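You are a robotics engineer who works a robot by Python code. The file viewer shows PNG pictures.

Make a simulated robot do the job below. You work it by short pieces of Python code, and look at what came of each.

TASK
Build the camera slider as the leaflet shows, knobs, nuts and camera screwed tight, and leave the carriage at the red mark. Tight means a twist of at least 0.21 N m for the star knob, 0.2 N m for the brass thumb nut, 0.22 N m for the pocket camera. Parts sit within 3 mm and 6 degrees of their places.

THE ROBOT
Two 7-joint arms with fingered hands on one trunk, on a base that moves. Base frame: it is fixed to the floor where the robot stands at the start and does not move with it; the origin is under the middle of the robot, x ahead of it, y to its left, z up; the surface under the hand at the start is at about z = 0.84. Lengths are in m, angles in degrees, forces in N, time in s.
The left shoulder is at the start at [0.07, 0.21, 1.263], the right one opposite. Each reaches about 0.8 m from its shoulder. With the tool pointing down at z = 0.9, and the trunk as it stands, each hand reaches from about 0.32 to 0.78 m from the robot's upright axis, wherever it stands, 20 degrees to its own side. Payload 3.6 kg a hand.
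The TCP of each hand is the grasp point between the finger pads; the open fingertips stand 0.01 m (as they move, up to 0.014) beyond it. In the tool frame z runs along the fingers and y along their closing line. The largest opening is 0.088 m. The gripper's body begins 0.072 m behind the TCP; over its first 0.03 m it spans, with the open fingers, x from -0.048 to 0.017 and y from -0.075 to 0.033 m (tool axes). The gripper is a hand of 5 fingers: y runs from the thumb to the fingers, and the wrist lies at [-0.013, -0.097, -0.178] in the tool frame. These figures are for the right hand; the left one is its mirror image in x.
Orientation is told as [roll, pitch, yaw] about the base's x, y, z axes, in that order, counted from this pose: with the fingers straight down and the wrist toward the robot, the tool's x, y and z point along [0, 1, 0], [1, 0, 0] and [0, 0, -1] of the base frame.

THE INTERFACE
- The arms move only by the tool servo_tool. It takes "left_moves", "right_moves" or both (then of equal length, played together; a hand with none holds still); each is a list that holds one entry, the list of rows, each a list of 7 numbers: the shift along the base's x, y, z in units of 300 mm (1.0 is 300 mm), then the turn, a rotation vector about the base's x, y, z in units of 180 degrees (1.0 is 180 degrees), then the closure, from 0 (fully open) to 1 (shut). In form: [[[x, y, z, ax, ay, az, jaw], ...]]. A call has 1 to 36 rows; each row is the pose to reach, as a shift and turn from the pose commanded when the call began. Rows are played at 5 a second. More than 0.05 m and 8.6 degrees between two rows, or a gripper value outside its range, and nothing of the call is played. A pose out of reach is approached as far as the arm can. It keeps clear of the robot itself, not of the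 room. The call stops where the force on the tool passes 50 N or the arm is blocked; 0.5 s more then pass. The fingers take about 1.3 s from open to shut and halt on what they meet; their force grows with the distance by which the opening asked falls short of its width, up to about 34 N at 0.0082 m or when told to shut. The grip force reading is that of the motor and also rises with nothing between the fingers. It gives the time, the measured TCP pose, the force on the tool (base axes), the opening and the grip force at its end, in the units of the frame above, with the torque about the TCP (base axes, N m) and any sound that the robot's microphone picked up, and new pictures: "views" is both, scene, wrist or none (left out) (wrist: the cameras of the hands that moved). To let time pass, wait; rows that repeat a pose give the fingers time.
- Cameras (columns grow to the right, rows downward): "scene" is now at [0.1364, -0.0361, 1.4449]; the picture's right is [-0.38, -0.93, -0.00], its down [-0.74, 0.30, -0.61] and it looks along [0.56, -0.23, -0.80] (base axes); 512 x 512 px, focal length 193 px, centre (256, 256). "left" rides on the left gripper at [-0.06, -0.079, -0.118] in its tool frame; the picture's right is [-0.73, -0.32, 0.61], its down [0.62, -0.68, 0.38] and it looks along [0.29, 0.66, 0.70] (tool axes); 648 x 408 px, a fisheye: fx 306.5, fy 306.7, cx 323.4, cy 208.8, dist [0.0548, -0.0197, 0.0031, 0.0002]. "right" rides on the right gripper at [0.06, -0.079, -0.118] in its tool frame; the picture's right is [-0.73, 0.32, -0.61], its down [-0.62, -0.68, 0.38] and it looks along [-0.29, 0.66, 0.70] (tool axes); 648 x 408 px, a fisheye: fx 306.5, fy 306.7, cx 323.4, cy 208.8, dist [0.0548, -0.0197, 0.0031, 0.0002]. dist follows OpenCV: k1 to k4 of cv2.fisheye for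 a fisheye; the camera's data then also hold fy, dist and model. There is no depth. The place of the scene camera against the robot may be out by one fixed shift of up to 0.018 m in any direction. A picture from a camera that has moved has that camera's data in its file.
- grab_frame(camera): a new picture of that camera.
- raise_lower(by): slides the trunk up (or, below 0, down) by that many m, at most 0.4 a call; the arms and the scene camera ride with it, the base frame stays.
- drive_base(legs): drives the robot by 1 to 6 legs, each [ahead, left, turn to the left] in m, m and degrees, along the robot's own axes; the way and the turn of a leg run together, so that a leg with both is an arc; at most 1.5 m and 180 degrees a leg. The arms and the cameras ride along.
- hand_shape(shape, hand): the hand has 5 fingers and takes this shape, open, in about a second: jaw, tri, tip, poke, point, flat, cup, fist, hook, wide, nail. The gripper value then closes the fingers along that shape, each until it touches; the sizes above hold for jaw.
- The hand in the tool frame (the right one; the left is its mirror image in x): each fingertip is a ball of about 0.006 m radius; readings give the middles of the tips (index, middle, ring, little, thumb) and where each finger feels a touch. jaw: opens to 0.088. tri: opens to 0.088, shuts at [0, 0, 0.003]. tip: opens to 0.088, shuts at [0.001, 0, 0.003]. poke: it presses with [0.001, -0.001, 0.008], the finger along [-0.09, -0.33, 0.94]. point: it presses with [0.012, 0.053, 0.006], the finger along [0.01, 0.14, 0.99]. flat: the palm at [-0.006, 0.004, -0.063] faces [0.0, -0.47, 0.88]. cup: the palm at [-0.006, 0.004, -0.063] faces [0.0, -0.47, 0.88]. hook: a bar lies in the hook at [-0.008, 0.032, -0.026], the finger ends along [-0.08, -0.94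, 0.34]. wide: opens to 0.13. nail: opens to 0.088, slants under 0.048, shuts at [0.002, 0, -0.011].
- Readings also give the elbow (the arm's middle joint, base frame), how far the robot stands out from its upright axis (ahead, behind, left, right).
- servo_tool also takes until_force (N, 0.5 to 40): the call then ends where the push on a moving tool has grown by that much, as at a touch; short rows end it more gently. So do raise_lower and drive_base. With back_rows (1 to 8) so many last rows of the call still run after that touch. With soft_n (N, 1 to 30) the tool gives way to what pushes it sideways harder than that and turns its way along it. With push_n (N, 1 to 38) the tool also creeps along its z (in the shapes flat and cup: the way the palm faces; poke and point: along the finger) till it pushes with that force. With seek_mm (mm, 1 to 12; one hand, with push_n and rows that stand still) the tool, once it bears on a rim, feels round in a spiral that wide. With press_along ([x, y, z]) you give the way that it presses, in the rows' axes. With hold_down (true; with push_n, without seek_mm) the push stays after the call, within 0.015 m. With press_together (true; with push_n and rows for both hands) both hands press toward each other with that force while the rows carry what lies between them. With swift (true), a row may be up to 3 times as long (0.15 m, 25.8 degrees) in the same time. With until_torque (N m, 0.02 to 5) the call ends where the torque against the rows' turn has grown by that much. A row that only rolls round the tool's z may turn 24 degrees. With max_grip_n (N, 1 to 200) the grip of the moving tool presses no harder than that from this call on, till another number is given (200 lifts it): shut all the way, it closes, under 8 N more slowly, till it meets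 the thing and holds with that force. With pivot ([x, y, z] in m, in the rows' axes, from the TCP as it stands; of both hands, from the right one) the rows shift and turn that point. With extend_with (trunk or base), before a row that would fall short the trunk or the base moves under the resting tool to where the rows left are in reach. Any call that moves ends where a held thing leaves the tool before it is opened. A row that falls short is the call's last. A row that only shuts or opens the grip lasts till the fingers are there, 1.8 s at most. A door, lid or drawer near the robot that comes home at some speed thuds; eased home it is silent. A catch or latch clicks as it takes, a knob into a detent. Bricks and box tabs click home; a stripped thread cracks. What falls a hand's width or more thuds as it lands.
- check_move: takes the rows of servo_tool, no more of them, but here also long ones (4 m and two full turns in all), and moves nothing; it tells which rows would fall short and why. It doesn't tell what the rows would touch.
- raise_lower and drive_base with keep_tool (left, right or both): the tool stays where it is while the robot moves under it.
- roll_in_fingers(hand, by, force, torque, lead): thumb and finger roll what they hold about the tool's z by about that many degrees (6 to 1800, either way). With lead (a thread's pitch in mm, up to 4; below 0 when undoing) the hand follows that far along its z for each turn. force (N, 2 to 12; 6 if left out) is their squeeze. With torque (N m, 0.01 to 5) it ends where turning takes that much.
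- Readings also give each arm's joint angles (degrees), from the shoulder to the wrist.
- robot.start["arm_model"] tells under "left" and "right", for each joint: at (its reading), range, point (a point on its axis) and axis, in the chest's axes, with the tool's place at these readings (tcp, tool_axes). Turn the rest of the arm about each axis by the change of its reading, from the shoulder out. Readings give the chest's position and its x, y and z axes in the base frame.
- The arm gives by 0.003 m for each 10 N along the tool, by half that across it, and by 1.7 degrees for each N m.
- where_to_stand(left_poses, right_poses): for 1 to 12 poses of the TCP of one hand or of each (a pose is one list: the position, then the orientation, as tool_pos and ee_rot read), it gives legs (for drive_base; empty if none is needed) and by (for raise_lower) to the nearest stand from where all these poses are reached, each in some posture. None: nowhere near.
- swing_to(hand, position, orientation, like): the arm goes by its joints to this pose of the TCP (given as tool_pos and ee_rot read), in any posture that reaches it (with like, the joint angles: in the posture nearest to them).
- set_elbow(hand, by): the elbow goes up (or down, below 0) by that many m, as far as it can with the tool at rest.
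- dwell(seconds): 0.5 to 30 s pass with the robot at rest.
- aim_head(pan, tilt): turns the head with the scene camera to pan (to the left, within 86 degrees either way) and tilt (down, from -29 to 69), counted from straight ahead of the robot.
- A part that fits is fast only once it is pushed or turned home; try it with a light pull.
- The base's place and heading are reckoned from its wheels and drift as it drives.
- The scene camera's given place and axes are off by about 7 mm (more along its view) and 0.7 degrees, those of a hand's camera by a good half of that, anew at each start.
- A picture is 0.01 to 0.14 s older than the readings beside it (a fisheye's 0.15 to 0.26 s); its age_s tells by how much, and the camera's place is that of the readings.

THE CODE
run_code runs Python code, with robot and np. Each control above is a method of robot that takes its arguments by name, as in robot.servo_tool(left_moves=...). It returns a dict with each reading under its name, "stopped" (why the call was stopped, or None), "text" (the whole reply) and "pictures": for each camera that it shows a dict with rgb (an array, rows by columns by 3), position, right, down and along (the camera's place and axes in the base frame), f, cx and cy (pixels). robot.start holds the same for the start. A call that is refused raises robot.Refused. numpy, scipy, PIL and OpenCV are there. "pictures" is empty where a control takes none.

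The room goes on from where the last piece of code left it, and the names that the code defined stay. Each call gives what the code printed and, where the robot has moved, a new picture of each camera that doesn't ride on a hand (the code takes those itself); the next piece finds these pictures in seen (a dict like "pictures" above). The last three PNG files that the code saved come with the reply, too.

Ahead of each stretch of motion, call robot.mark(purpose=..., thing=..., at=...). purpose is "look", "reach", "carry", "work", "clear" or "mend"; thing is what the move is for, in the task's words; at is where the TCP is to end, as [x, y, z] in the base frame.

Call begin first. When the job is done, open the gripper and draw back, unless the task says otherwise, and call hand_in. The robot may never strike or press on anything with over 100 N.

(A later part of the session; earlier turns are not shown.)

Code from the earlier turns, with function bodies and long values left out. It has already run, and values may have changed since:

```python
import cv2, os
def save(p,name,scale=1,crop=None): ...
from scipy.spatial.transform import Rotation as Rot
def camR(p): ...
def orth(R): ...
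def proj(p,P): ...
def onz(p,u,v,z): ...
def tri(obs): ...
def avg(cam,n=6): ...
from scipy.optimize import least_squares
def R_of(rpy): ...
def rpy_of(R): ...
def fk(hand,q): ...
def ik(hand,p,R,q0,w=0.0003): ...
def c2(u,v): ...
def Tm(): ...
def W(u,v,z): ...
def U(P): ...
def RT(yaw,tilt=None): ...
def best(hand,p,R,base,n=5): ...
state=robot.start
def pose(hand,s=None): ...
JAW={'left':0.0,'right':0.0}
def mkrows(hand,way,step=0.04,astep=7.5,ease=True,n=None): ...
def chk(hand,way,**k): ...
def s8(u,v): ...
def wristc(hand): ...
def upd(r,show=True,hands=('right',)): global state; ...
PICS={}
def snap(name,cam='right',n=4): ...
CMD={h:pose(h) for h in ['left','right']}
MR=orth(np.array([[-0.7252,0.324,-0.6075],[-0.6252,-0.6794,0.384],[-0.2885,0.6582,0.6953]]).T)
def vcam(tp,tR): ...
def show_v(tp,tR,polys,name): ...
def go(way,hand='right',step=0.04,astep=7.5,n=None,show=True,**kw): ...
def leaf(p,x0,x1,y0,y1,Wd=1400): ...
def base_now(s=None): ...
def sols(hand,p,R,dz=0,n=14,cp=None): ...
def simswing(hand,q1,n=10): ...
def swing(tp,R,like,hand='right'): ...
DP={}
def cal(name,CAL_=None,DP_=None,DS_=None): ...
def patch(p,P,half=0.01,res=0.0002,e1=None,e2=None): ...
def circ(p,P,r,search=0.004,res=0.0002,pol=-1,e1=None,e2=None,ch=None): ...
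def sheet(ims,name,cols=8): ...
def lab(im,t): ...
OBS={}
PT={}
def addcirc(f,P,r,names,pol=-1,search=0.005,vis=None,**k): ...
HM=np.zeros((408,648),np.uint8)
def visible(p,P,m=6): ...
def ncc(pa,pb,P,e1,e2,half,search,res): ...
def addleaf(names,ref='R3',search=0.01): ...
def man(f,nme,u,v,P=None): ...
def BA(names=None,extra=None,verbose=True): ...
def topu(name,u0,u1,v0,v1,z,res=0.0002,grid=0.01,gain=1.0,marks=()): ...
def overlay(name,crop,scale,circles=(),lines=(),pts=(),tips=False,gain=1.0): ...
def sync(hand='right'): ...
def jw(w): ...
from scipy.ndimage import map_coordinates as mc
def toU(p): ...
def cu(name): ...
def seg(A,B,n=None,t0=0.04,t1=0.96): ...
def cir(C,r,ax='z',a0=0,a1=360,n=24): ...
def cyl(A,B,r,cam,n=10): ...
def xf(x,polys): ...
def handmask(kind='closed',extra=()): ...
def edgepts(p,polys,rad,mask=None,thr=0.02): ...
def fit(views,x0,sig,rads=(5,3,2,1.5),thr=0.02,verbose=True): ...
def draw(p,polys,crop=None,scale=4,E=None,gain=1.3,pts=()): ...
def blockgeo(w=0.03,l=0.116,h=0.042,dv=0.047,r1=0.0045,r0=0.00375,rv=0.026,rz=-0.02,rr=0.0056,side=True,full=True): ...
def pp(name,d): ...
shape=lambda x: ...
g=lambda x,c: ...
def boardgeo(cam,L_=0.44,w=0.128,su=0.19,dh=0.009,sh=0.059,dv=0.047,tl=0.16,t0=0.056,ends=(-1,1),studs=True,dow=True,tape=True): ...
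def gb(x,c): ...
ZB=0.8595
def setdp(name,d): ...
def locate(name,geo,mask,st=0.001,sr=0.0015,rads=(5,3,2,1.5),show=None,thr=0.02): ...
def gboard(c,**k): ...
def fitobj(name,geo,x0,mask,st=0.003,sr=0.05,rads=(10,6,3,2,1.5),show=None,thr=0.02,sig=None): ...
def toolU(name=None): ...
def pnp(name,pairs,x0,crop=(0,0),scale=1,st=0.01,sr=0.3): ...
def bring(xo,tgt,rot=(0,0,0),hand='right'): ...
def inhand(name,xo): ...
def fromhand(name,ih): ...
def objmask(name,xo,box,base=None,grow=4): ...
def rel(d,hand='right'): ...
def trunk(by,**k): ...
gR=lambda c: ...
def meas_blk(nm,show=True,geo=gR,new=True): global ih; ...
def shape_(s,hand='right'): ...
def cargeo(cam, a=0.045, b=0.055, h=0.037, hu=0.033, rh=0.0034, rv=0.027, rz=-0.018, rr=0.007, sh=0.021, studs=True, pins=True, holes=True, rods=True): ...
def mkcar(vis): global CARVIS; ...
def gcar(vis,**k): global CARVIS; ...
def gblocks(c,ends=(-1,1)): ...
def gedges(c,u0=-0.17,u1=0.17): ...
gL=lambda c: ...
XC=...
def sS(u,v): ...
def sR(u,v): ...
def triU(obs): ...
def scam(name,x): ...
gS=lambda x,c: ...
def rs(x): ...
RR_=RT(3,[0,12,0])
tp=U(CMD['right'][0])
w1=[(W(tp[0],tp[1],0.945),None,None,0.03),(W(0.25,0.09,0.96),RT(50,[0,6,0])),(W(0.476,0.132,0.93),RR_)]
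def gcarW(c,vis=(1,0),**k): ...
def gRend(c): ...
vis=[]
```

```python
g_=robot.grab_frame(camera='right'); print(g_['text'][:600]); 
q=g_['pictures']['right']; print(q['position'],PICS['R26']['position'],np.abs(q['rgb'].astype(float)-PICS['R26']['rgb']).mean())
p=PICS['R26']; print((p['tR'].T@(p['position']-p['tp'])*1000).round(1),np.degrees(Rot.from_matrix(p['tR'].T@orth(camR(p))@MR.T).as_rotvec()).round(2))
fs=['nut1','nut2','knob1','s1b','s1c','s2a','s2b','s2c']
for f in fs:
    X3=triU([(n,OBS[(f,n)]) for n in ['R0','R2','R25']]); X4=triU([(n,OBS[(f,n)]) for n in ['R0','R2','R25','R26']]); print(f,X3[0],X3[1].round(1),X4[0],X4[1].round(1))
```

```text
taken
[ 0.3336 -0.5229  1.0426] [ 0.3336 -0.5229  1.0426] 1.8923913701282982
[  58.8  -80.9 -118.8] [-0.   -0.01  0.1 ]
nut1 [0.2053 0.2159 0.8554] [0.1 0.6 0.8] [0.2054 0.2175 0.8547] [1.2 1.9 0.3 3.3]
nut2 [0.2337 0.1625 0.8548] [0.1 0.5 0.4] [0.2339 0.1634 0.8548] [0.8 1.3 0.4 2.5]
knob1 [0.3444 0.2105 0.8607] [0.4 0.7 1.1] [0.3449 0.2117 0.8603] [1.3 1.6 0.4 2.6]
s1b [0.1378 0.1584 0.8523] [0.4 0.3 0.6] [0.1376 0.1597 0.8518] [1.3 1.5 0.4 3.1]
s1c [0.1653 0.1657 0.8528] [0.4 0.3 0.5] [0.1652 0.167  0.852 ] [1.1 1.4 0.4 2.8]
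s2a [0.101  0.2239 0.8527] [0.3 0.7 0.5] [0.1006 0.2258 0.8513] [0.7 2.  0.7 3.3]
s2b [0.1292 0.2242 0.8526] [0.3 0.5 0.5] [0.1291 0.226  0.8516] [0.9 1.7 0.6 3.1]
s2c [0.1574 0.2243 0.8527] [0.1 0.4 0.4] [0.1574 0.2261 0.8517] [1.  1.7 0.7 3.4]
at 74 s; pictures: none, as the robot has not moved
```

```python
r=upd(robot.dwell(seconds=0.5)); print(r['right_fingertips'])
snap('R27')
vis=[]
for f in fs: addcirc(f,PT[f],0.0032,['R27'],vis=vis,search=0.007); print(f,(OBS[(f,'R27')]-OBS[(f,'R26')]).round(2),triU([(n,OBS[(f,n)]) for n in ['R0','R2','R25','R27']])[1].round(1))
print(PICS['R27']['position'])
```

```text
t 74.1 stopped: None
  right uvz [0.4779 0.1332 0.9144] rot [12.2 -0.3  2.6] F(uvz) [-0.1 -0.6  0.5] T [-0.01  0.01  0.  ] w 0.0328 gf 0.1 q [66.8, 94.3, -129.6, 84.1, 56.2, 14.3, 53.7]
   left_mean force : [0.18, 0.07, -0.43]
   right_mean force : [0.28, 0.18, -0.35]
[[0.0045, 0.0224, 0.0037], [-0.0091, 0.0229, 0.0045], [-0.0224, 0.0233, -0.0003], [-0.0352, 0.0245, -0.0106], [-0.0001, -0.0211, 0.0021]]
nut1 [-3.87 -1.37] [0.4 0.8 1.  1. ]
nut2 [-3.57 -1.34] [0.3 0.6 1.  0.9]
knob1 [-4.   -1.75] [0.6 0.8 1.4 0.8]
s1b [-3.61 -1.16] [0.7 0.3 0.9 1. ]
s1c [-3.66 -1.19] [0.6 0.2 0.8 0.7]
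s2a [-4.   -1.47] [0.1 0.7 0.9 0.6]
s2b [-3.71 -1.3 ] [0.3 0.4 0.9 0.6]
s2c [-3.87 -1.23] [0.2 0.5 0.8 0.7]
[ 0.3341 -0.5217  1.0416]
at 74 s; pictures: scene
```

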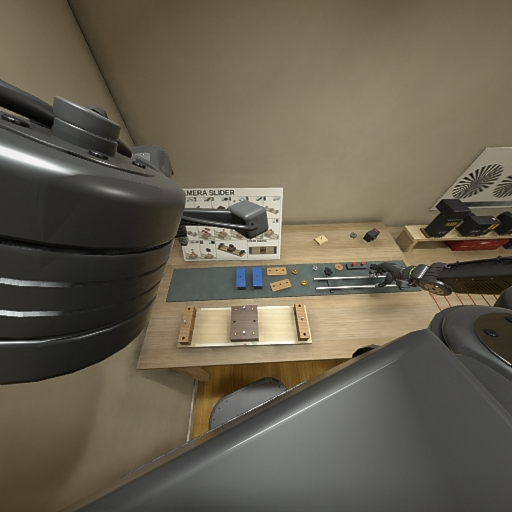

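```python
for f in fs: OBS.pop((f,'R26'),None)
def go(way,hand='right',step=0.04,astep=7.5,n=None,show=True,ease=True,**kw):
    rows,last=mkrows(hand,way,step,astep,n=n)
    if ease and 'until_force' not in kw and 'push_n' not in kw:
        a=np.array(rows[-2]) if len(rows)>1 else np.array([0]*6+[JAW[hand]]); b=np.array(rows[-1])
        d=np.linalg.norm(b[:3]-a[:3])*0.3+np.linalg.norm(b[3:6]-a[3:6])*np.pi*0.2
        if d>0.0003:
            fr=[0.7,0.93,0.99] if d>0.012 else [0.85,0.98]
            rows=rows[:-1]+[[float(x) for x in np.r_[(a+(b-a)*t)[:6],b[6]]] for t in fr]+[rows[-1]]
    assert len(rows)<=36,len(rows)
    r=robot.servo_tool(**{hand+'_moves':[rows]},**kw); upd(r,show,hands=(hand,))
    p,R=pose(hand,r)
    if r['stopped'] is None and not any(k in kw for k in('push_n','soft_n')) and np.linalg.norm(p-last[0])<0.006:
        CMD[hand]=(last[0],last[1]); JAW[hand]=last[2]
    else:
        CMD[hand]=(p,R); JAW[hand]=last[2]
        if show: print('  (CMD reset to measured)')
    if show: print('  err mm',((p-last[0])@Tm()*1000).round(1),'deg',(np.degrees(Rot.from_matrix(R@last[1].T).as_rotvec())@Tm()).round(2),'chest z',r['chest position'][2],'elbow',U(r[hand+'_elbow']))
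    return r
def loc_pts(name,feats,st=0.001,sr=0.0015):
    DP.pop(name,None); P=np.array([U(PT[f]) for f in feats]); Q=np.array([OBS[(f,name)] for f in feats])
    s=least_squares(lambda x:np.r_[((proj(pp(name,x),P)-Q)/0.4).ravel(),x/np.array([st]*3+[sr]*3)],np.zeros(6),x_scale=0.001,loss='soft_l1'); setdp(name,s.x)
    print(' loc',(s.x[:3]*1000).round(2),np.degrees(s.x[3:]).round(2),'res',np.abs(s.fun[:-6]*0.4).max().round(2))
for f in fs+['s1a']:
    PT[f]=W(*triU([(n,OBS[(f,n)]) for n in ['R0','R2','R25','R27'] if (f,n) in OBS])[0])
loc_pts('R27',fs)
M27=handmask(extra=[[(272,298),(345,285),(385,330),(350,355),(280,340)],[(308,210),(330,190),(365,255),(330,255)]])
def grods(x,c):
    G=[]
    for k in (0,1):
        A=np.array([0.28,x[4*k],x[4*k+1]]);B=np.array([0.67,x[4*k+2],x[4*k+3]]); G+=cyl(A,B,x[8],c,70)
    return G
x0=[0.130,0.861,0.135,0.861,0.171,0.861,0.175,0.861,0.006]
V=[((lambda x,n=n:cu(n)),grods,m) for n,m in [('R27',M27),('R25',HM),('R2',HM),('R0',HM)]]
x,sd,E=fit(V,x0,[0.003]*8+[0.0005],rads=(6,4,3,2,1.5)); print((x*1000).round(2),(sd*1000).round(2)); xr=x
save(draw(cu('R27'),grods(x,cu('R27')['position']),E=E[0],crop=(30,70,520,408),scale=2.8),'a.png')
save(np.vstack([topu('R25',0.25,0.33,0.11,0.19,x[1],res=0.0002),topu('R27',0.25,0.33,0.11,0.19,x[1],res=0.0002)]),'b.png')
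save(topu('R27',0.63,0.71,0.10,0.19,x[3],res=0.0002),'c.png')
```

```text
loc [ 0.27 -0.54 -0.47] [-0.01 -0.   -0.01] res 0.23
fit n 349 med|e| 0.21 inl 0.88
[129.12 862.25 137.07 860.53 170.99 861.95 177.15 863.22   4.38] [0.31 0.72 1.03 2.37 0.35 0.57 1.23 1.86 0.03]
at 74 s; pictures: a.png, b.png, c.png
```

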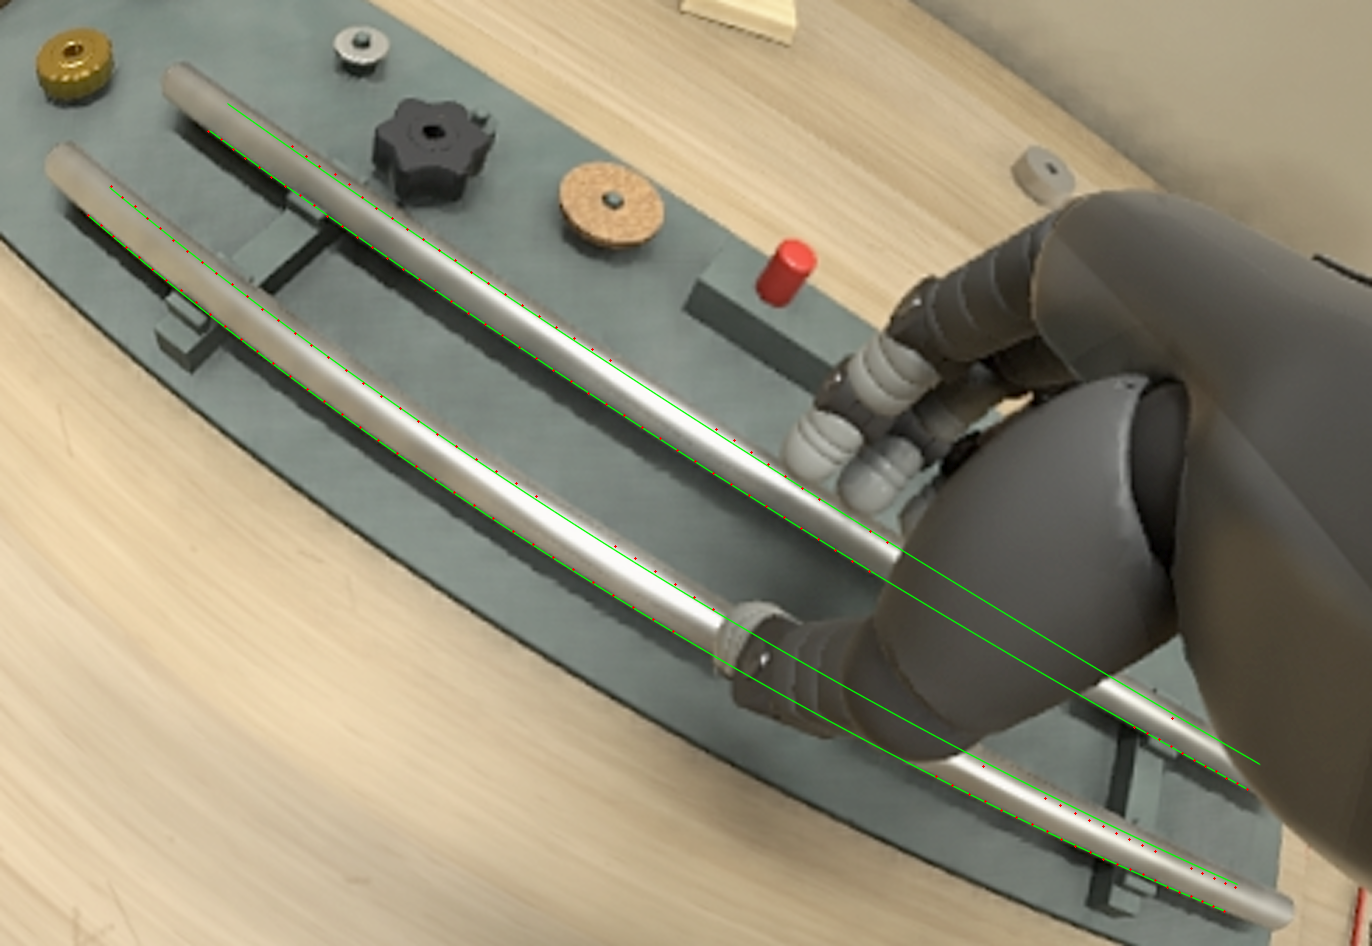

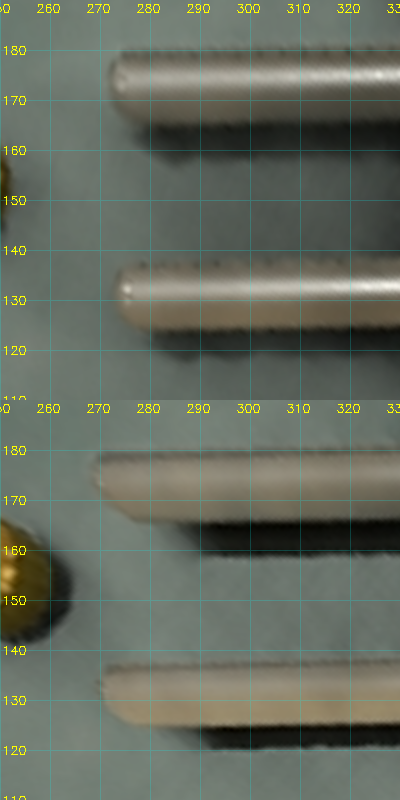

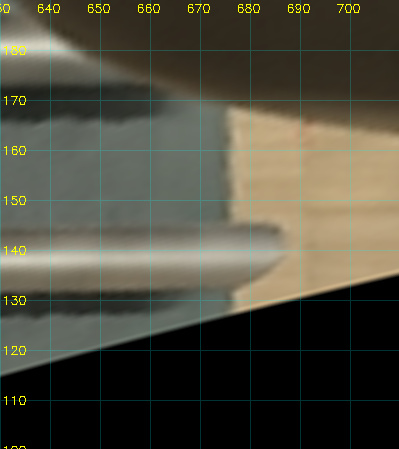

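```python
def toolvis(name):
    """tool pose as the located camera implies it"""
    p=cu(name); Rc=orth(camR(p)); R=Rc@MRc.T; return p['position']-R@MTc,R
ms=[(PICS[n]['tR'].T@(cal(n)['position']-PICS[n]['tp']),PICS[n]['tR'].T@orth(camR(cal(n)))) for n in ['R0','R2','R3','R4','R5','R6','R9','R10','R11','R13','R15','R16','R17','R18','R22','R23','R24','R25','R27']]
MTc=np.mean([m[0] for m in ms],0); MRc=Rot.from_matrix([m[1] for m in ms]).mean().as_matrix(); print(MTc,np.std([m[0] for m in ms],0))
def aim(name,tgt,R=None):
    """command that brings the TCP (as seen in picture name) to tgt (uvz) and orientation R"""
    tv,Rv=toolvis(name); tm,Rm=toolU(name); t=0.7*tv+0.3*tm
    pos=CMD['right'][0]+Tm()@(np.array(tgt)-t)
    if R is None: return pos,CMD['right'][1]
    return pos,R@(Tm()@Rv).T@CMD['right'][1]
print(toolvis('R27')[0],toolU()[0])
a=aim('R27',(0.478,0.1345,0.885),RT(4,[0,12,0])); b=aim('R27',(0.478,0.1345,0.862),RT(4,[0,12,0]))
r=go([a+(jw(0.027),0.012),b+(None,0.006)],until_force=4)
if r['stopped'] is None:
    r=go([(None,None,1.0)],max_grip_n=22); print(r['right_fingertips'])
snap('R28'); save(PICS['R28'],'a.png',2)
```

```text
[ 0.0584 -0.0771 -0.1134] [0.0012 0.0011 0.0008]
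[0.4788 0.1323 0.9147] [0.4779 0.1332 0.9144]
t 76.7 stopped: None
  right uvz [0.4763 0.1331 0.8621] rot [12.  -1.1  3.9] F(uvz) [-0.6 -0.  -0.2] T [ 0.04 -0.01 -0.03] w 0.0279 gf 0.1 q [49.6, 82.4, -124.6, 72.9, 73.3, 25.3, 43.7]
   right joints allow a turn about the tool's z of : [10.0, -50.0]
  err mm [ 0.8 -0.9 -0.3] deg [-0.03  0.19 -0.35] chest z 1.3574 elbow [ 0.4831 -0.0674  1.3016]
t 78.8 stopped: None
  right uvz [0.4762 0.1326 0.862 ] rot [11.9 -1.   3.9] F(uvz) [-0.  -0.5  0.4] T [-0.   -0.02 -0.01] w 0.0047 gf 22.1 q [49.6, 82.4, -124.5, 73.0, 73.6, 25.2, 43.4]
   left_mean force : [-0.07, 0.24, 0.05]
   right_mean force : [0.4, -0.03, 0.02]
   right_touch : [[0.0098, 0.0129, -0.0161], None, None, None, [0.0022, 0.0011, -0.0192]]
   right joints allow a turn about the tool's z of : [10.0, -50.0]
  err mm [ 0.7 -1.3 -0.4] deg [-0.13  0.08 -0.35] chest z 1.3574 elbow [ 0.4827 -0.0683  1.3058]
[[0.0066, 0.0069, 0.0024], [-0.0094, 0.005, 0.0009], [-0.0234, 0.0031, -0.0008], [-0.0351, 0.0061, -0.0112], [0.0015, 0.0061, -0.0026]]
at 79 s; pictures: scene, a.png
```

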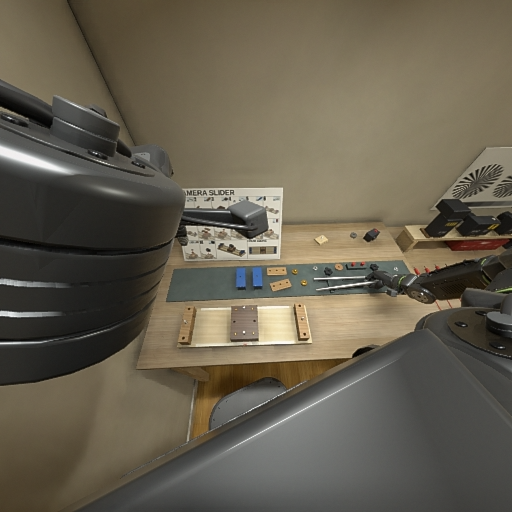

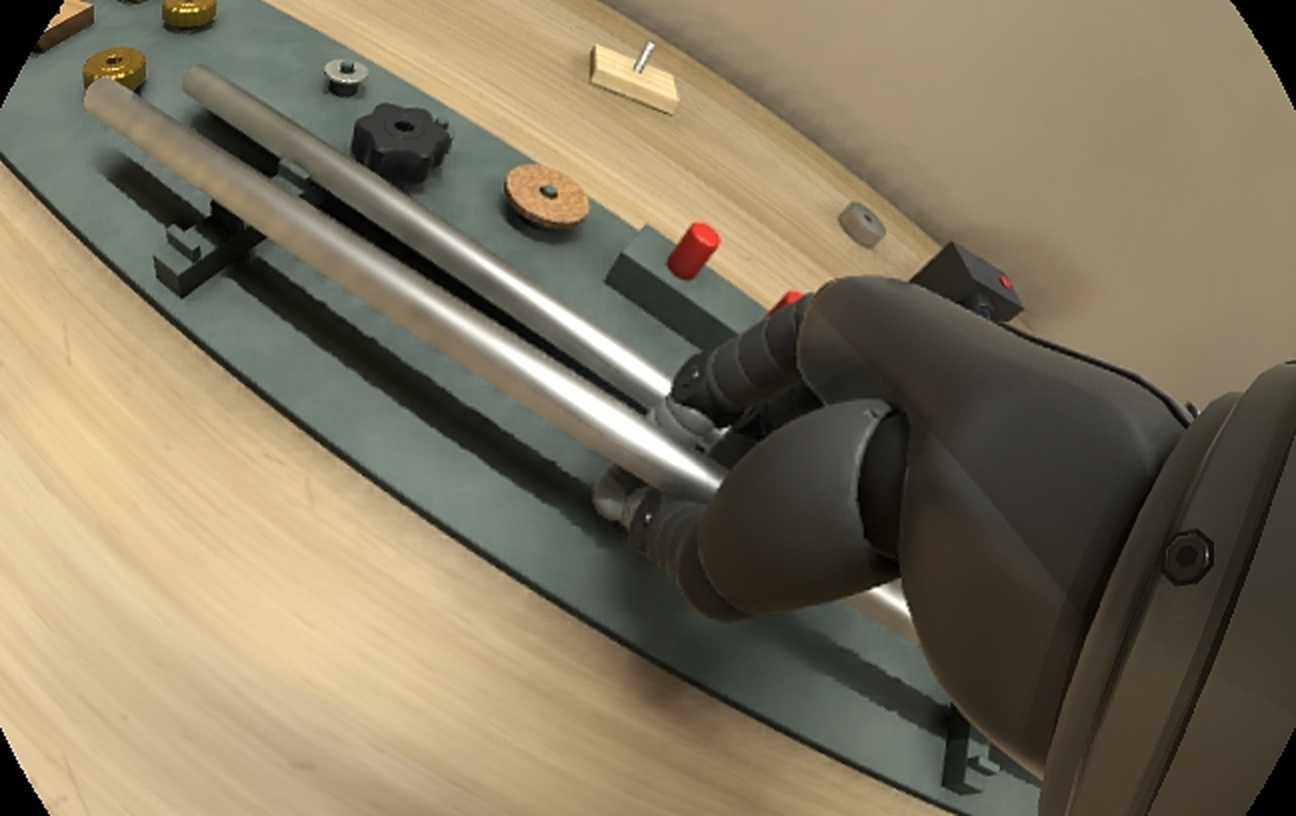

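```python
r=upd(robot.dwell(seconds=1.0)); print(r['right_fingertips'])
snap('R29',n=8); snap('S4','scene',n=8)
print(np.abs(PICS['R29']['rgb'].astype(float)-PICS['R28']['rgb']).mean())
save(overlay('R29',(20,10,480,340),3,tips=True,gain=1.3),'a.png')
save(PICS['S4'],'b.png',8,(300,255,440,305))
```

```text
t 79.8 stopped: None
  right uvz [0.4761 0.1326 0.8621] rot [12.  -1.1  3.9] F(uvz) [0.2 0.8 0.1] T [-0.02  0.02  0.02] w 0.0027 gf 22.0 q [49.6, 82.5, -124.5, 73.1, 73.6, 25.2, 43.4]
   left_mean force : [0.45, -0.13, -0.04]
   right_mean force : [-0.03, -0.17, -0.04]
   right_touch : [[0.0067, 0.0127, -0.0185], None, None, None, [0.0003, 0.0021, -0.0197]]
[[0.0047, 0.0071, 0.0026], [-0.0092, 0.0037, 0.0012], [-0.0239, 0.0006, -0.0013], [-0.0351, 0.0061, -0.0112], [-0.0007, 0.0054, -0.003]]
5.603485838779957
at 80 s; pictures: scene, a.png, b.png
```

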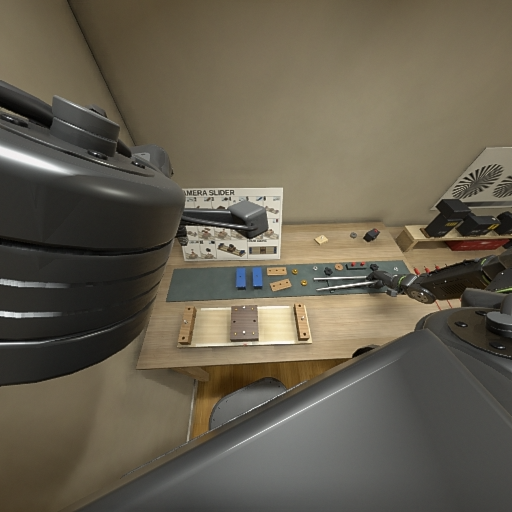

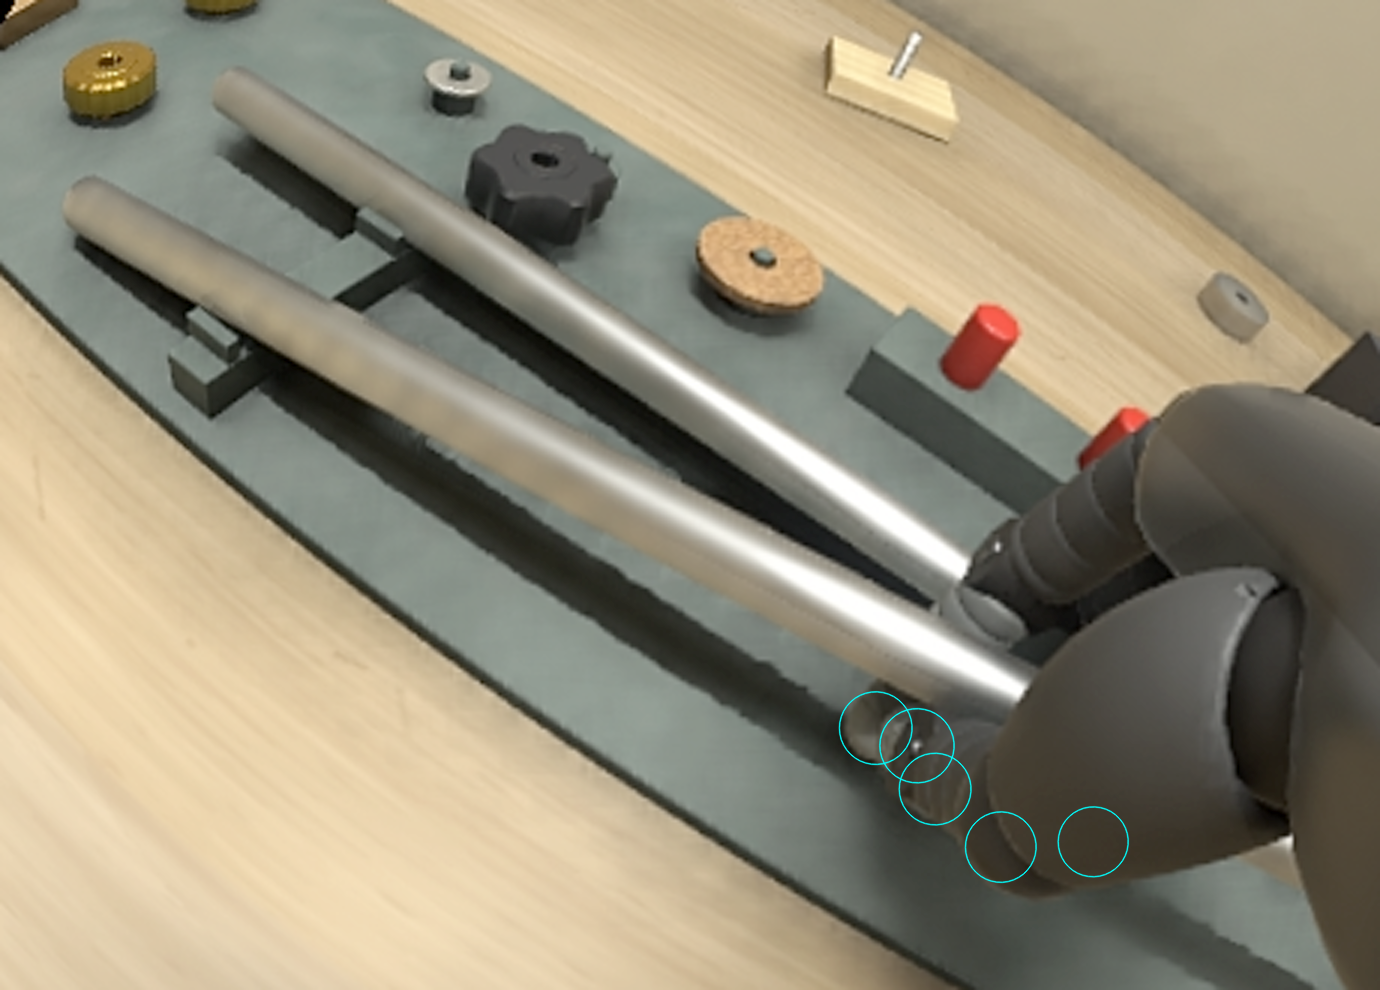

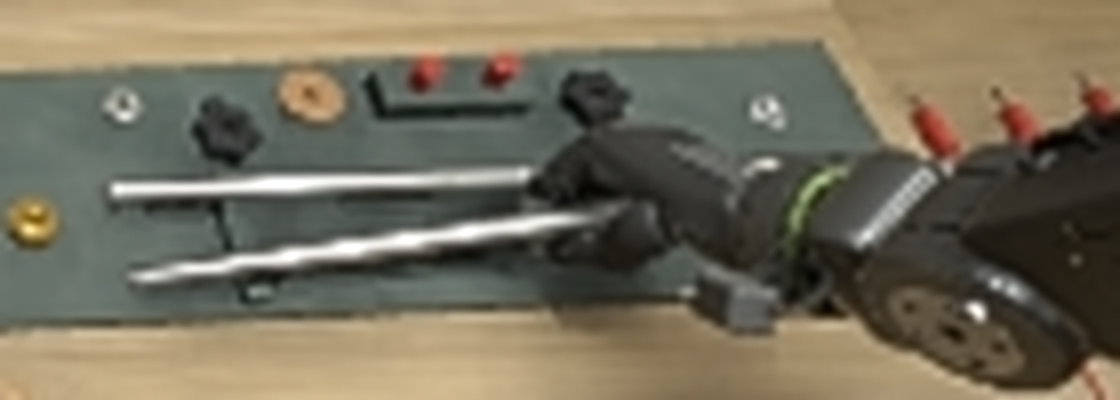

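```python
robot.mark(purpose='mend',thing='rod, held too loosely',at=list(CMD['right'][0]))
JAW['right']=0.97
r=go([(rel((0,0,-0.002)),None,jw(0.027))],n=10)
snap('R30',n=6); print(r['right_fingertips'])
save(overlay('R30',(20,10,520,408),2.6,tips=True,gain=1.3),'a.png')
```

```text
t 83.3 stopped: None
  right uvz [0.4758 0.1322 0.8619] rot [11.9 -1.1  3.9] F(uvz) [ 0.  -0.6  0.2] T [-0.01  0.02 -0.01] w 0.0268 gf 0.1 q [49.2, 82.1, -124.5, 72.8, 74.2, 25.5, 43.1]
   right joints allow a turn about the tool's z of : [10.0, -50.0]
  err mm [ 0.3 -1.8  1.5] deg [-0.03  0.09 -0.35] chest z 1.3574 elbow [ 0.4787 -0.0666  1.303 ]
[[0.0048, 0.02, 0.0044], [-0.0102, 0.0197, 0.0031], [-0.0233, 0.0211, 0.0], [-0.0359, 0.0217, -0.0106], [-0.0007, -0.0207, 0.0023]]
at 83 s; pictures: scene, a.png
```

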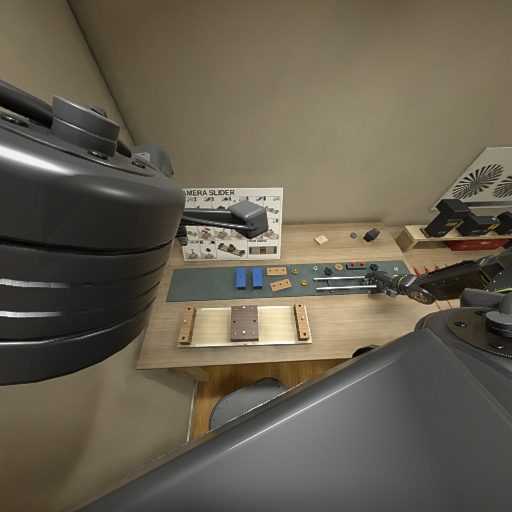

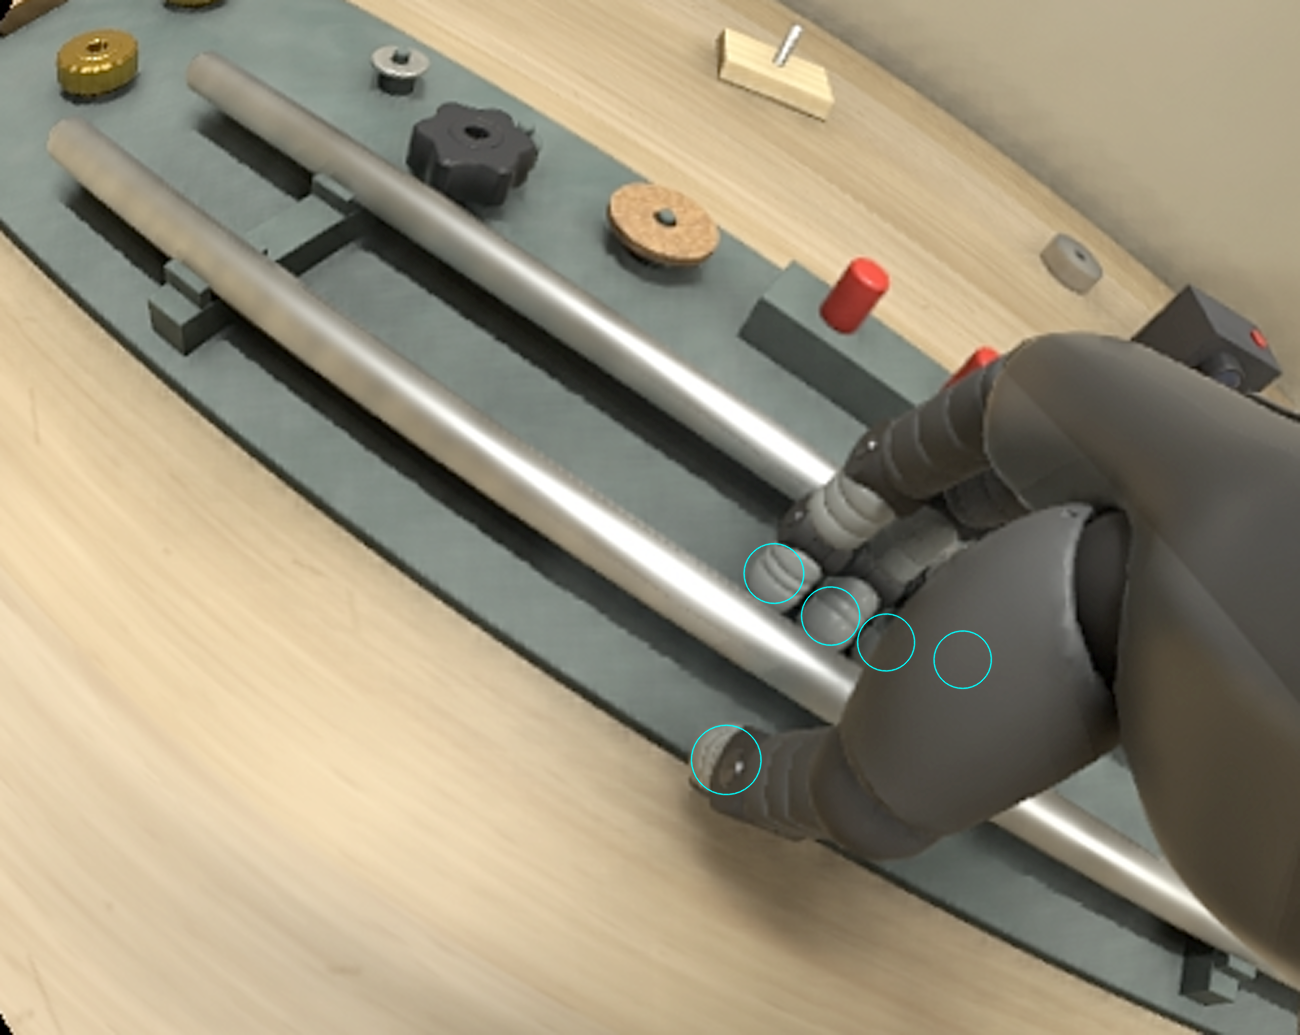

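```python
vis=[]
addcirc('nut2',PT['nut2'],0.003,['R30'],vis=vis);addcirc('knob1',PT['knob1'],0.003,['R30'],vis=vis)
addcirc('pin1',W(0.449,0.231,0.877),0.0055,['R25','R27','R30','R2'],vis=vis,search=0.008,pol=0)
addcirc('cork',W(0.3977,0.2357,0.853),0.016,['R27','R30'],vis=vis,search=0.008,pol=1)
addcirc('wash1',W(0.2953,0.2318,0.853),0.0085,['R25','R27','R30','R2','R0'],vis=vis,search=0.006,pol=1)
sheet(vis,'b.png')
def rodprof(name,u,z,v0,half=0.014):
    p=cu(name); vs=np.arange(v0-half,v0+half,0.0001); P=np.stack(np.broadcast_arrays(np.linspace(u-0.006,u+0.006,13)[:,None],vs[None],z),-1)
    uv=proj(p,P); im=np.stack([mc(p['rgb'][...,c].astype(float),[uv[...,1],uv[...,0]],order=1) for c in range(3)],-1).mean(0)
    return vs,im
import matplotlib; matplotlib.use('Agg'); import matplotlib.pyplot as plt
fig,ax=plt.subplots(3,3,figsize=(14,10))
for i,(n,us) in enumerate([('R25',(0.29,0.305,0.42)),('R27',(0.305,0.42,0.56)),('R30',(0.305,0.42,0.55))]):
    for j,u in enumerate(us):
        v0=0.131+(u-0.3)*0.02; vs,im=rodprof(n,u,0.862,v0); ax[i,j].plot((vs-v0)*1000,(im[:,0]-im[:,1])/im.sum(1)*1000,'r',(vs-v0)*1000,im.mean(1)/5,'k'); ax[i,j].set_title('%s %.3f'%(n,u)); ax[i,j].grid(); ax[i,j].set_xticks(range(-14,15,2))
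plt.tight_layout(); plt.savefig('a.png',dpi=90)
```

```text
Traceback (most recent call last):
  File "code60", line 12, in <module>
    import matplotlib; matplotlib.use('Agg'); import matplotlib.pyplot as plt
    ^^^^^^^^^^^^^^^^^
ModuleNotFoundError: No module named 'matplotlib'
at 83 s; pictures: b.png
```

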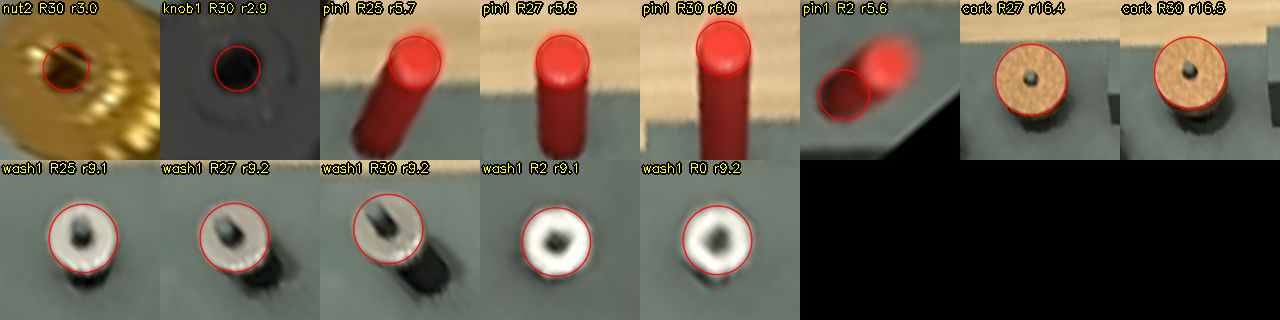

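```python
OBS.pop(('pin1','R2'))
for f,ns in [('pin1',['R25','R27','R30']),('wash1',['R25','R27','R30','R2','R0']),('cork',['R27','R30'])]:
    X_,rs_=triU([(n,OBS[(f,n)]) for n in ns]); PT[f]=W(*X_); print(f,X_,rs_.round(1))
loc_pts('R30',['nut2','knob1','wash1','pin1','cork'])
print(toolvis('R30')[0],toolU()[0])
def rodedges(name,u,z,v0,half=0.014):
    vs,im=rodprof(name,u,z,v0,half); ch=cv2.GaussianBlur(((im[:,0]-im[:,1])/im.sum(1))[:,None],(0,0),3)[:,0]; lum=cv2.GaussianBlur(np.log(np.minimum(im.mean(1),130))[:,None],(0,0),3)[:,0]
    m=len(vs)//2; return vs[np.gradient(lum)[:m].argmax()],vs[m+20+np.gradient(ch)[m+20:].argmin()]
def plane_of(name,u,z,v):
    c=cu(name)['position']; d=np.array([v-c[1],z-c[2]]); d/=np.linalg.norm(d); return c[1:],np.array([-d[1],d[0]])
for v00,lab_ in [(0.131,'near'),(0.1728,'far')]:
  for u in (0.305,0.36,0.42):
    A=[];b=[];s=''
    for n in ['R25','R27','R30']:
        if n=='R25' and u==0.36: continue
        v0=v00+(u-0.3)*0.02; e=rodedges(n,u,0.862,v0); s+=' %s %.1f %.1f'%(n,e[0]*1000,e[1]*1000)
        for ee,sg in zip(e,(1,-1)):
            c,nn=plane_of(n,u,0.862,ee); A.append([nn[0],nn[1],-sg]); b.append(nn@c)
    sol=np.linalg.lstsq(np.array(A),np.array(b),rcond=None)[0]; print(lab_,u,s,(sol*1000).round(2))
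save(np.vstack([topu(n,0.26,0.60,0.11,0.16,0.862,res=0.00025,gain=1.3) for n in ['R25','R27','R30']]),'a.png')
```

```text
pin1 [0.4497 0.2298 0.8817] [0.1 0.1 0.1]
wash1 [0.295  0.2311 0.8545] [1.4 0.1 0.9 1.  0.6]
cork [0.3959 0.2292 0.8598] [0.3 0.3]
 loc [-0.24 -0.42 -0.04] [ 0.01 -0.2   0.07] res 0.58
[0.4775 0.1327 0.861 ] [0.4758 0.1322 0.8619]
near 0.305  R25 124.4 138.3 R27 124.8 138.0 R30 122.9 137.4 [134.49 855.27   6.33]
near 0.36  R27 125.9 139.2 R30 124.1 139.3 [134.47 857.53   6.38]
near 0.42  R25 126.5 140.3 R27 127.0 140.4 R30 125.5 140.5 [135.27 858.34   6.26]
far 0.305  R25 165.6 179.9 R27 165.5 180.2 R30 164.5 181.5 [172.6  862.11   5.95]
far 0.36  R27 166.5 181.8 R30 165.7 184.8 [172.13 864.68   6.35]
far 0.42  R25 167.6 182.5 R27 167.9 182.8 R30 167.1 184.8 [173.88 863.68   6.03]
at 83 s; pictures: a.png
```

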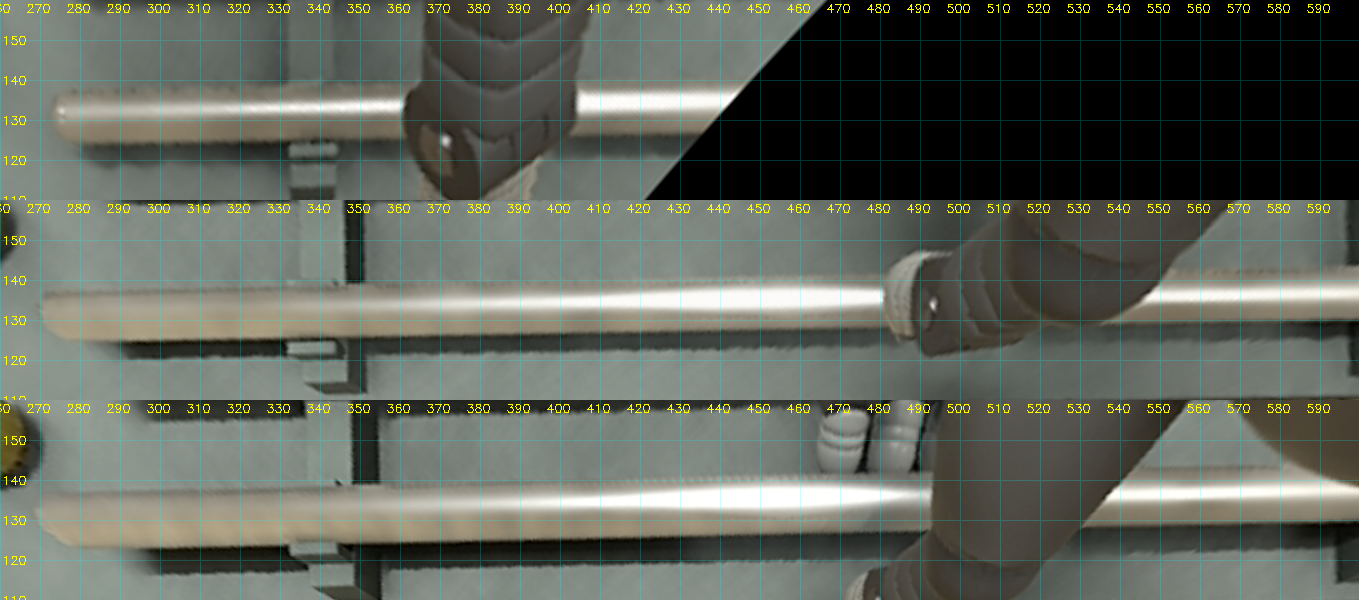

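```python
a=aim('R30',(0.478,0.134,0.8667),RT(3,[0,6,0]))
r=go([a+(None,0.003)],astep=3)
snap('R31'); 
vis=[];addcirc('knob1',PT['knob1'],0.003,['R31'],vis=vis);addcirc('pin1',PT['pin1'],0.0058,['R31'],vis=vis,pol=0);addcirc('cork',PT['cork'],0.0165,['R31'],vis=vis,pol=1);addcirc('wash1',PT['wash1'],0.009,['R31'],vis=vis,pol=1)
loc_pts('R31',['knob1','wash1','pin1','cork']); tv,Rv=toolvis('R31'); print(tv,toolU()[0])
print([(tv+Rv@np.array(t)).round(4) for t in r['right_fingertips']])
```

```text
t 84.8 stopped: None
  right uvz [0.4771 0.1344 0.8656] rot [ 6.3 -0.4  3. ] F(uvz) [-0.5  0.9 -0.1] T [-0.02  0.02 -0.01] w 0.027 gf 0.1 q [49.3, 84.8, -120.4, 78.6, 90.6, 18.1, 21.9]
   right joints allow a turn about the tool's z of : [0.0, 0.0]
  err mm [ 0.6 -1.1 -0.2] deg [-0.09  0.22 -0.11] chest z 1.3574 elbow [ 0.4863 -0.076   1.3125]
 loc [ 0.27 -0.5   0.33] [ 0.   -0.13  0.05] res 0.63
[0.4789 0.1345 0.8667] [0.4771 0.1344 0.8656]
[array([0.4727, 0.1542, 0.8629]), array([0.4877, 0.1547, 0.8626]), array([0.501 , 0.1568, 0.8643]), array([0.5146, 0.1581, 0.8735]), array([0.4805, 0.1139, 0.8643])]
at 85 s; pictures: scene
```

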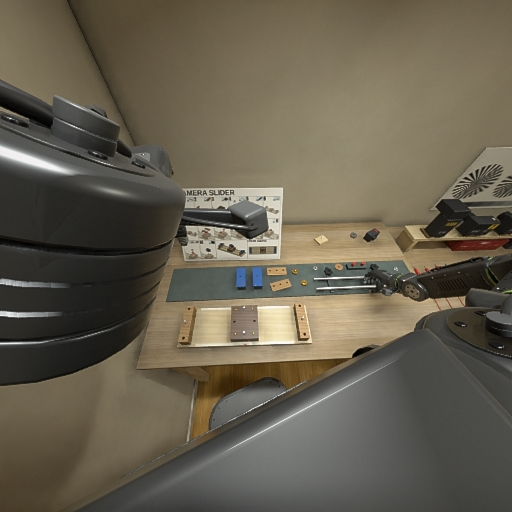

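```python
r=go([(None,None,1.0)],max_grip_n=12); print(r['right_fingertips'])
snap('R32'); save(overlay('R32',(0,10,520,408),2.5,tips=True,gain=1.3),'a.png')
```

```text
t 86.5 stopped: None
  right uvz [0.4766 0.1355 0.8656] rot [ 6.2 -0.4  3.1] F(uvz) [-0.1  4.   0.3] T [ 0.02 -0.    0.1 ] w 0.0085 gf 11.8 q [49.3, 84.9, -120.4, 78.7, 90.5, 18.1, 21.7]
   left_mean force : [-0.1, 0.21, -0.04]
   right_mean force : [1.2, -0.45, 0.14]
   right_touch : [[0.0062, 0.0057, 0.0036], [-0.01, 0.0055, 0.0035], [-0.0234, 0.0061, 0.0011], None, [0.0004, -0.0063, 0.003]]
   right joints allow a turn about the tool's z of : [0.0, 0.0]
  err mm [ 0.   0.1 -0.2] deg [-0.08  0.12 -0.01] chest z 1.3555 elbow [ 0.4863 -0.076   1.3125]
[[0.0048, 0.0094, 0.003], [-0.0103, 0.0097, 0.0031], [-0.024, 0.008, -0.0006], [-0.0357, 0.0061, -0.0113], [0.0001, -0.0105, 0.0022]]
at 87 s; pictures: scene, a.png
```

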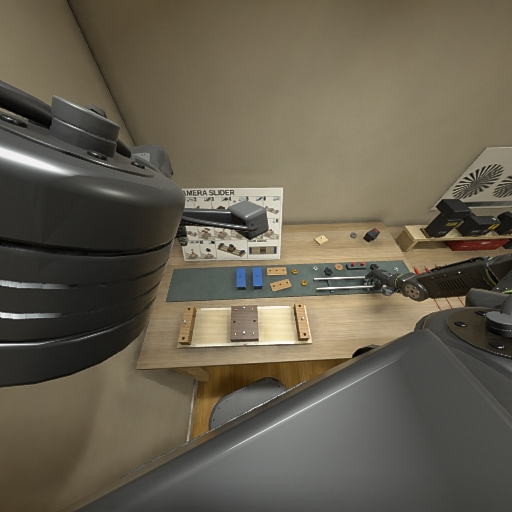

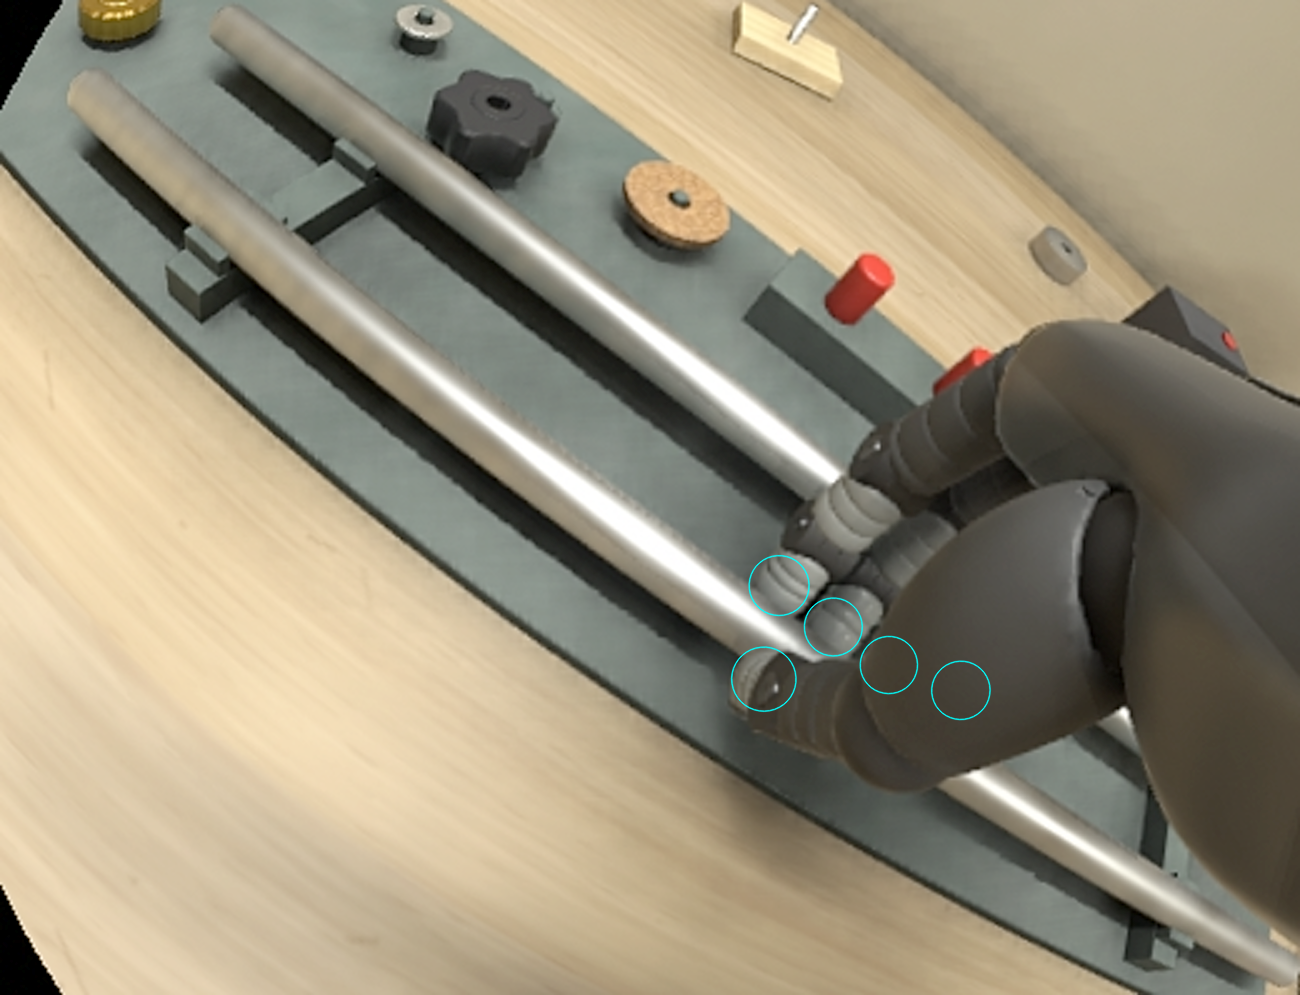

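```python
vis=[];addcirc('knob1',PT['knob1'],0.003,['R32'],vis=vis);addcirc('pin1',PT['pin1'],0.0058,['R32'],vis=vis,pol=0);addcirc('cork',PT['cork'],0.0165,['R32'],vis=vis,pol=1);addcirc('wash1',PT['wash1'],0.009,['R32'],vis=vis,pol=1)
loc_pts('R32',['knob1','wash1','pin1','cork'])
save(np.hstack([topu('R32',0.255,0.315,0.11,0.16,0.8628,res=0.0001,gain=1.3,grid=0.005),topu('R32',0.65,0.71,0.11,0.16,0.8628,res=0.0001,gain=1.3,grid=0.005)]),'c.png')
robot.mark(purpose='carry',thing='rod',at=list(W(0.43,0.027,0.883)))
r=go([(rel((0,0,0.008)),None,None,0.004),(rel((-0.005,-0.01,0.03)),None,None,0.012),(rel((-0.043,-0.107,0.0175)),RT(3.5,[0,6,0]),None,0.02)])
print(r['right_fingertips'])
snap('R33',n=6); save(overlay('R33',(0,0,540,408),2.5,tips=True,gain=1.3),'a.png')
```

```text
loc [-0.2  -0.79  0.72] [ 0.   -0.08  0.07] res 0.62
t 89.6 stopped: None
  right uvz [0.4336 0.0281 0.8842] rot [6.2 0.1 3.3] F(uvz) [-0.2  0.  -0.8] T [-0.04 -0.01 -0.01] w 0.0085 gf 11.8 q [43.4, 94.9, -122.8, 103.3, 116.1, 29.9, -12.1]
   right_touch : [[0.0048, 0.0069, 0.0029], [-0.0092, 0.0051, 0.0031], [-0.0213, 0.0031, -0.0001], None, [0.0002, -0.0066, 0.0035]]
   right joints allow a turn about the tool's z of : [30.0, -290.0]
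  err mm [ 0.1 -0.4  0.9] deg [-0.48  0.18 -0.22] chest z 1.3567 elbow [ 0.5075 -0.1139  1.3478]
[[0.0048, 0.0094, 0.003], [-0.0098, 0.0096, 0.0024], [-0.0229, 0.0077, -0.0003], [-0.0357, 0.0061, -0.0113], [0.0001, -0.0105, 0.0022]]
at 90 s; pictures: scene, c.png, a.png
```

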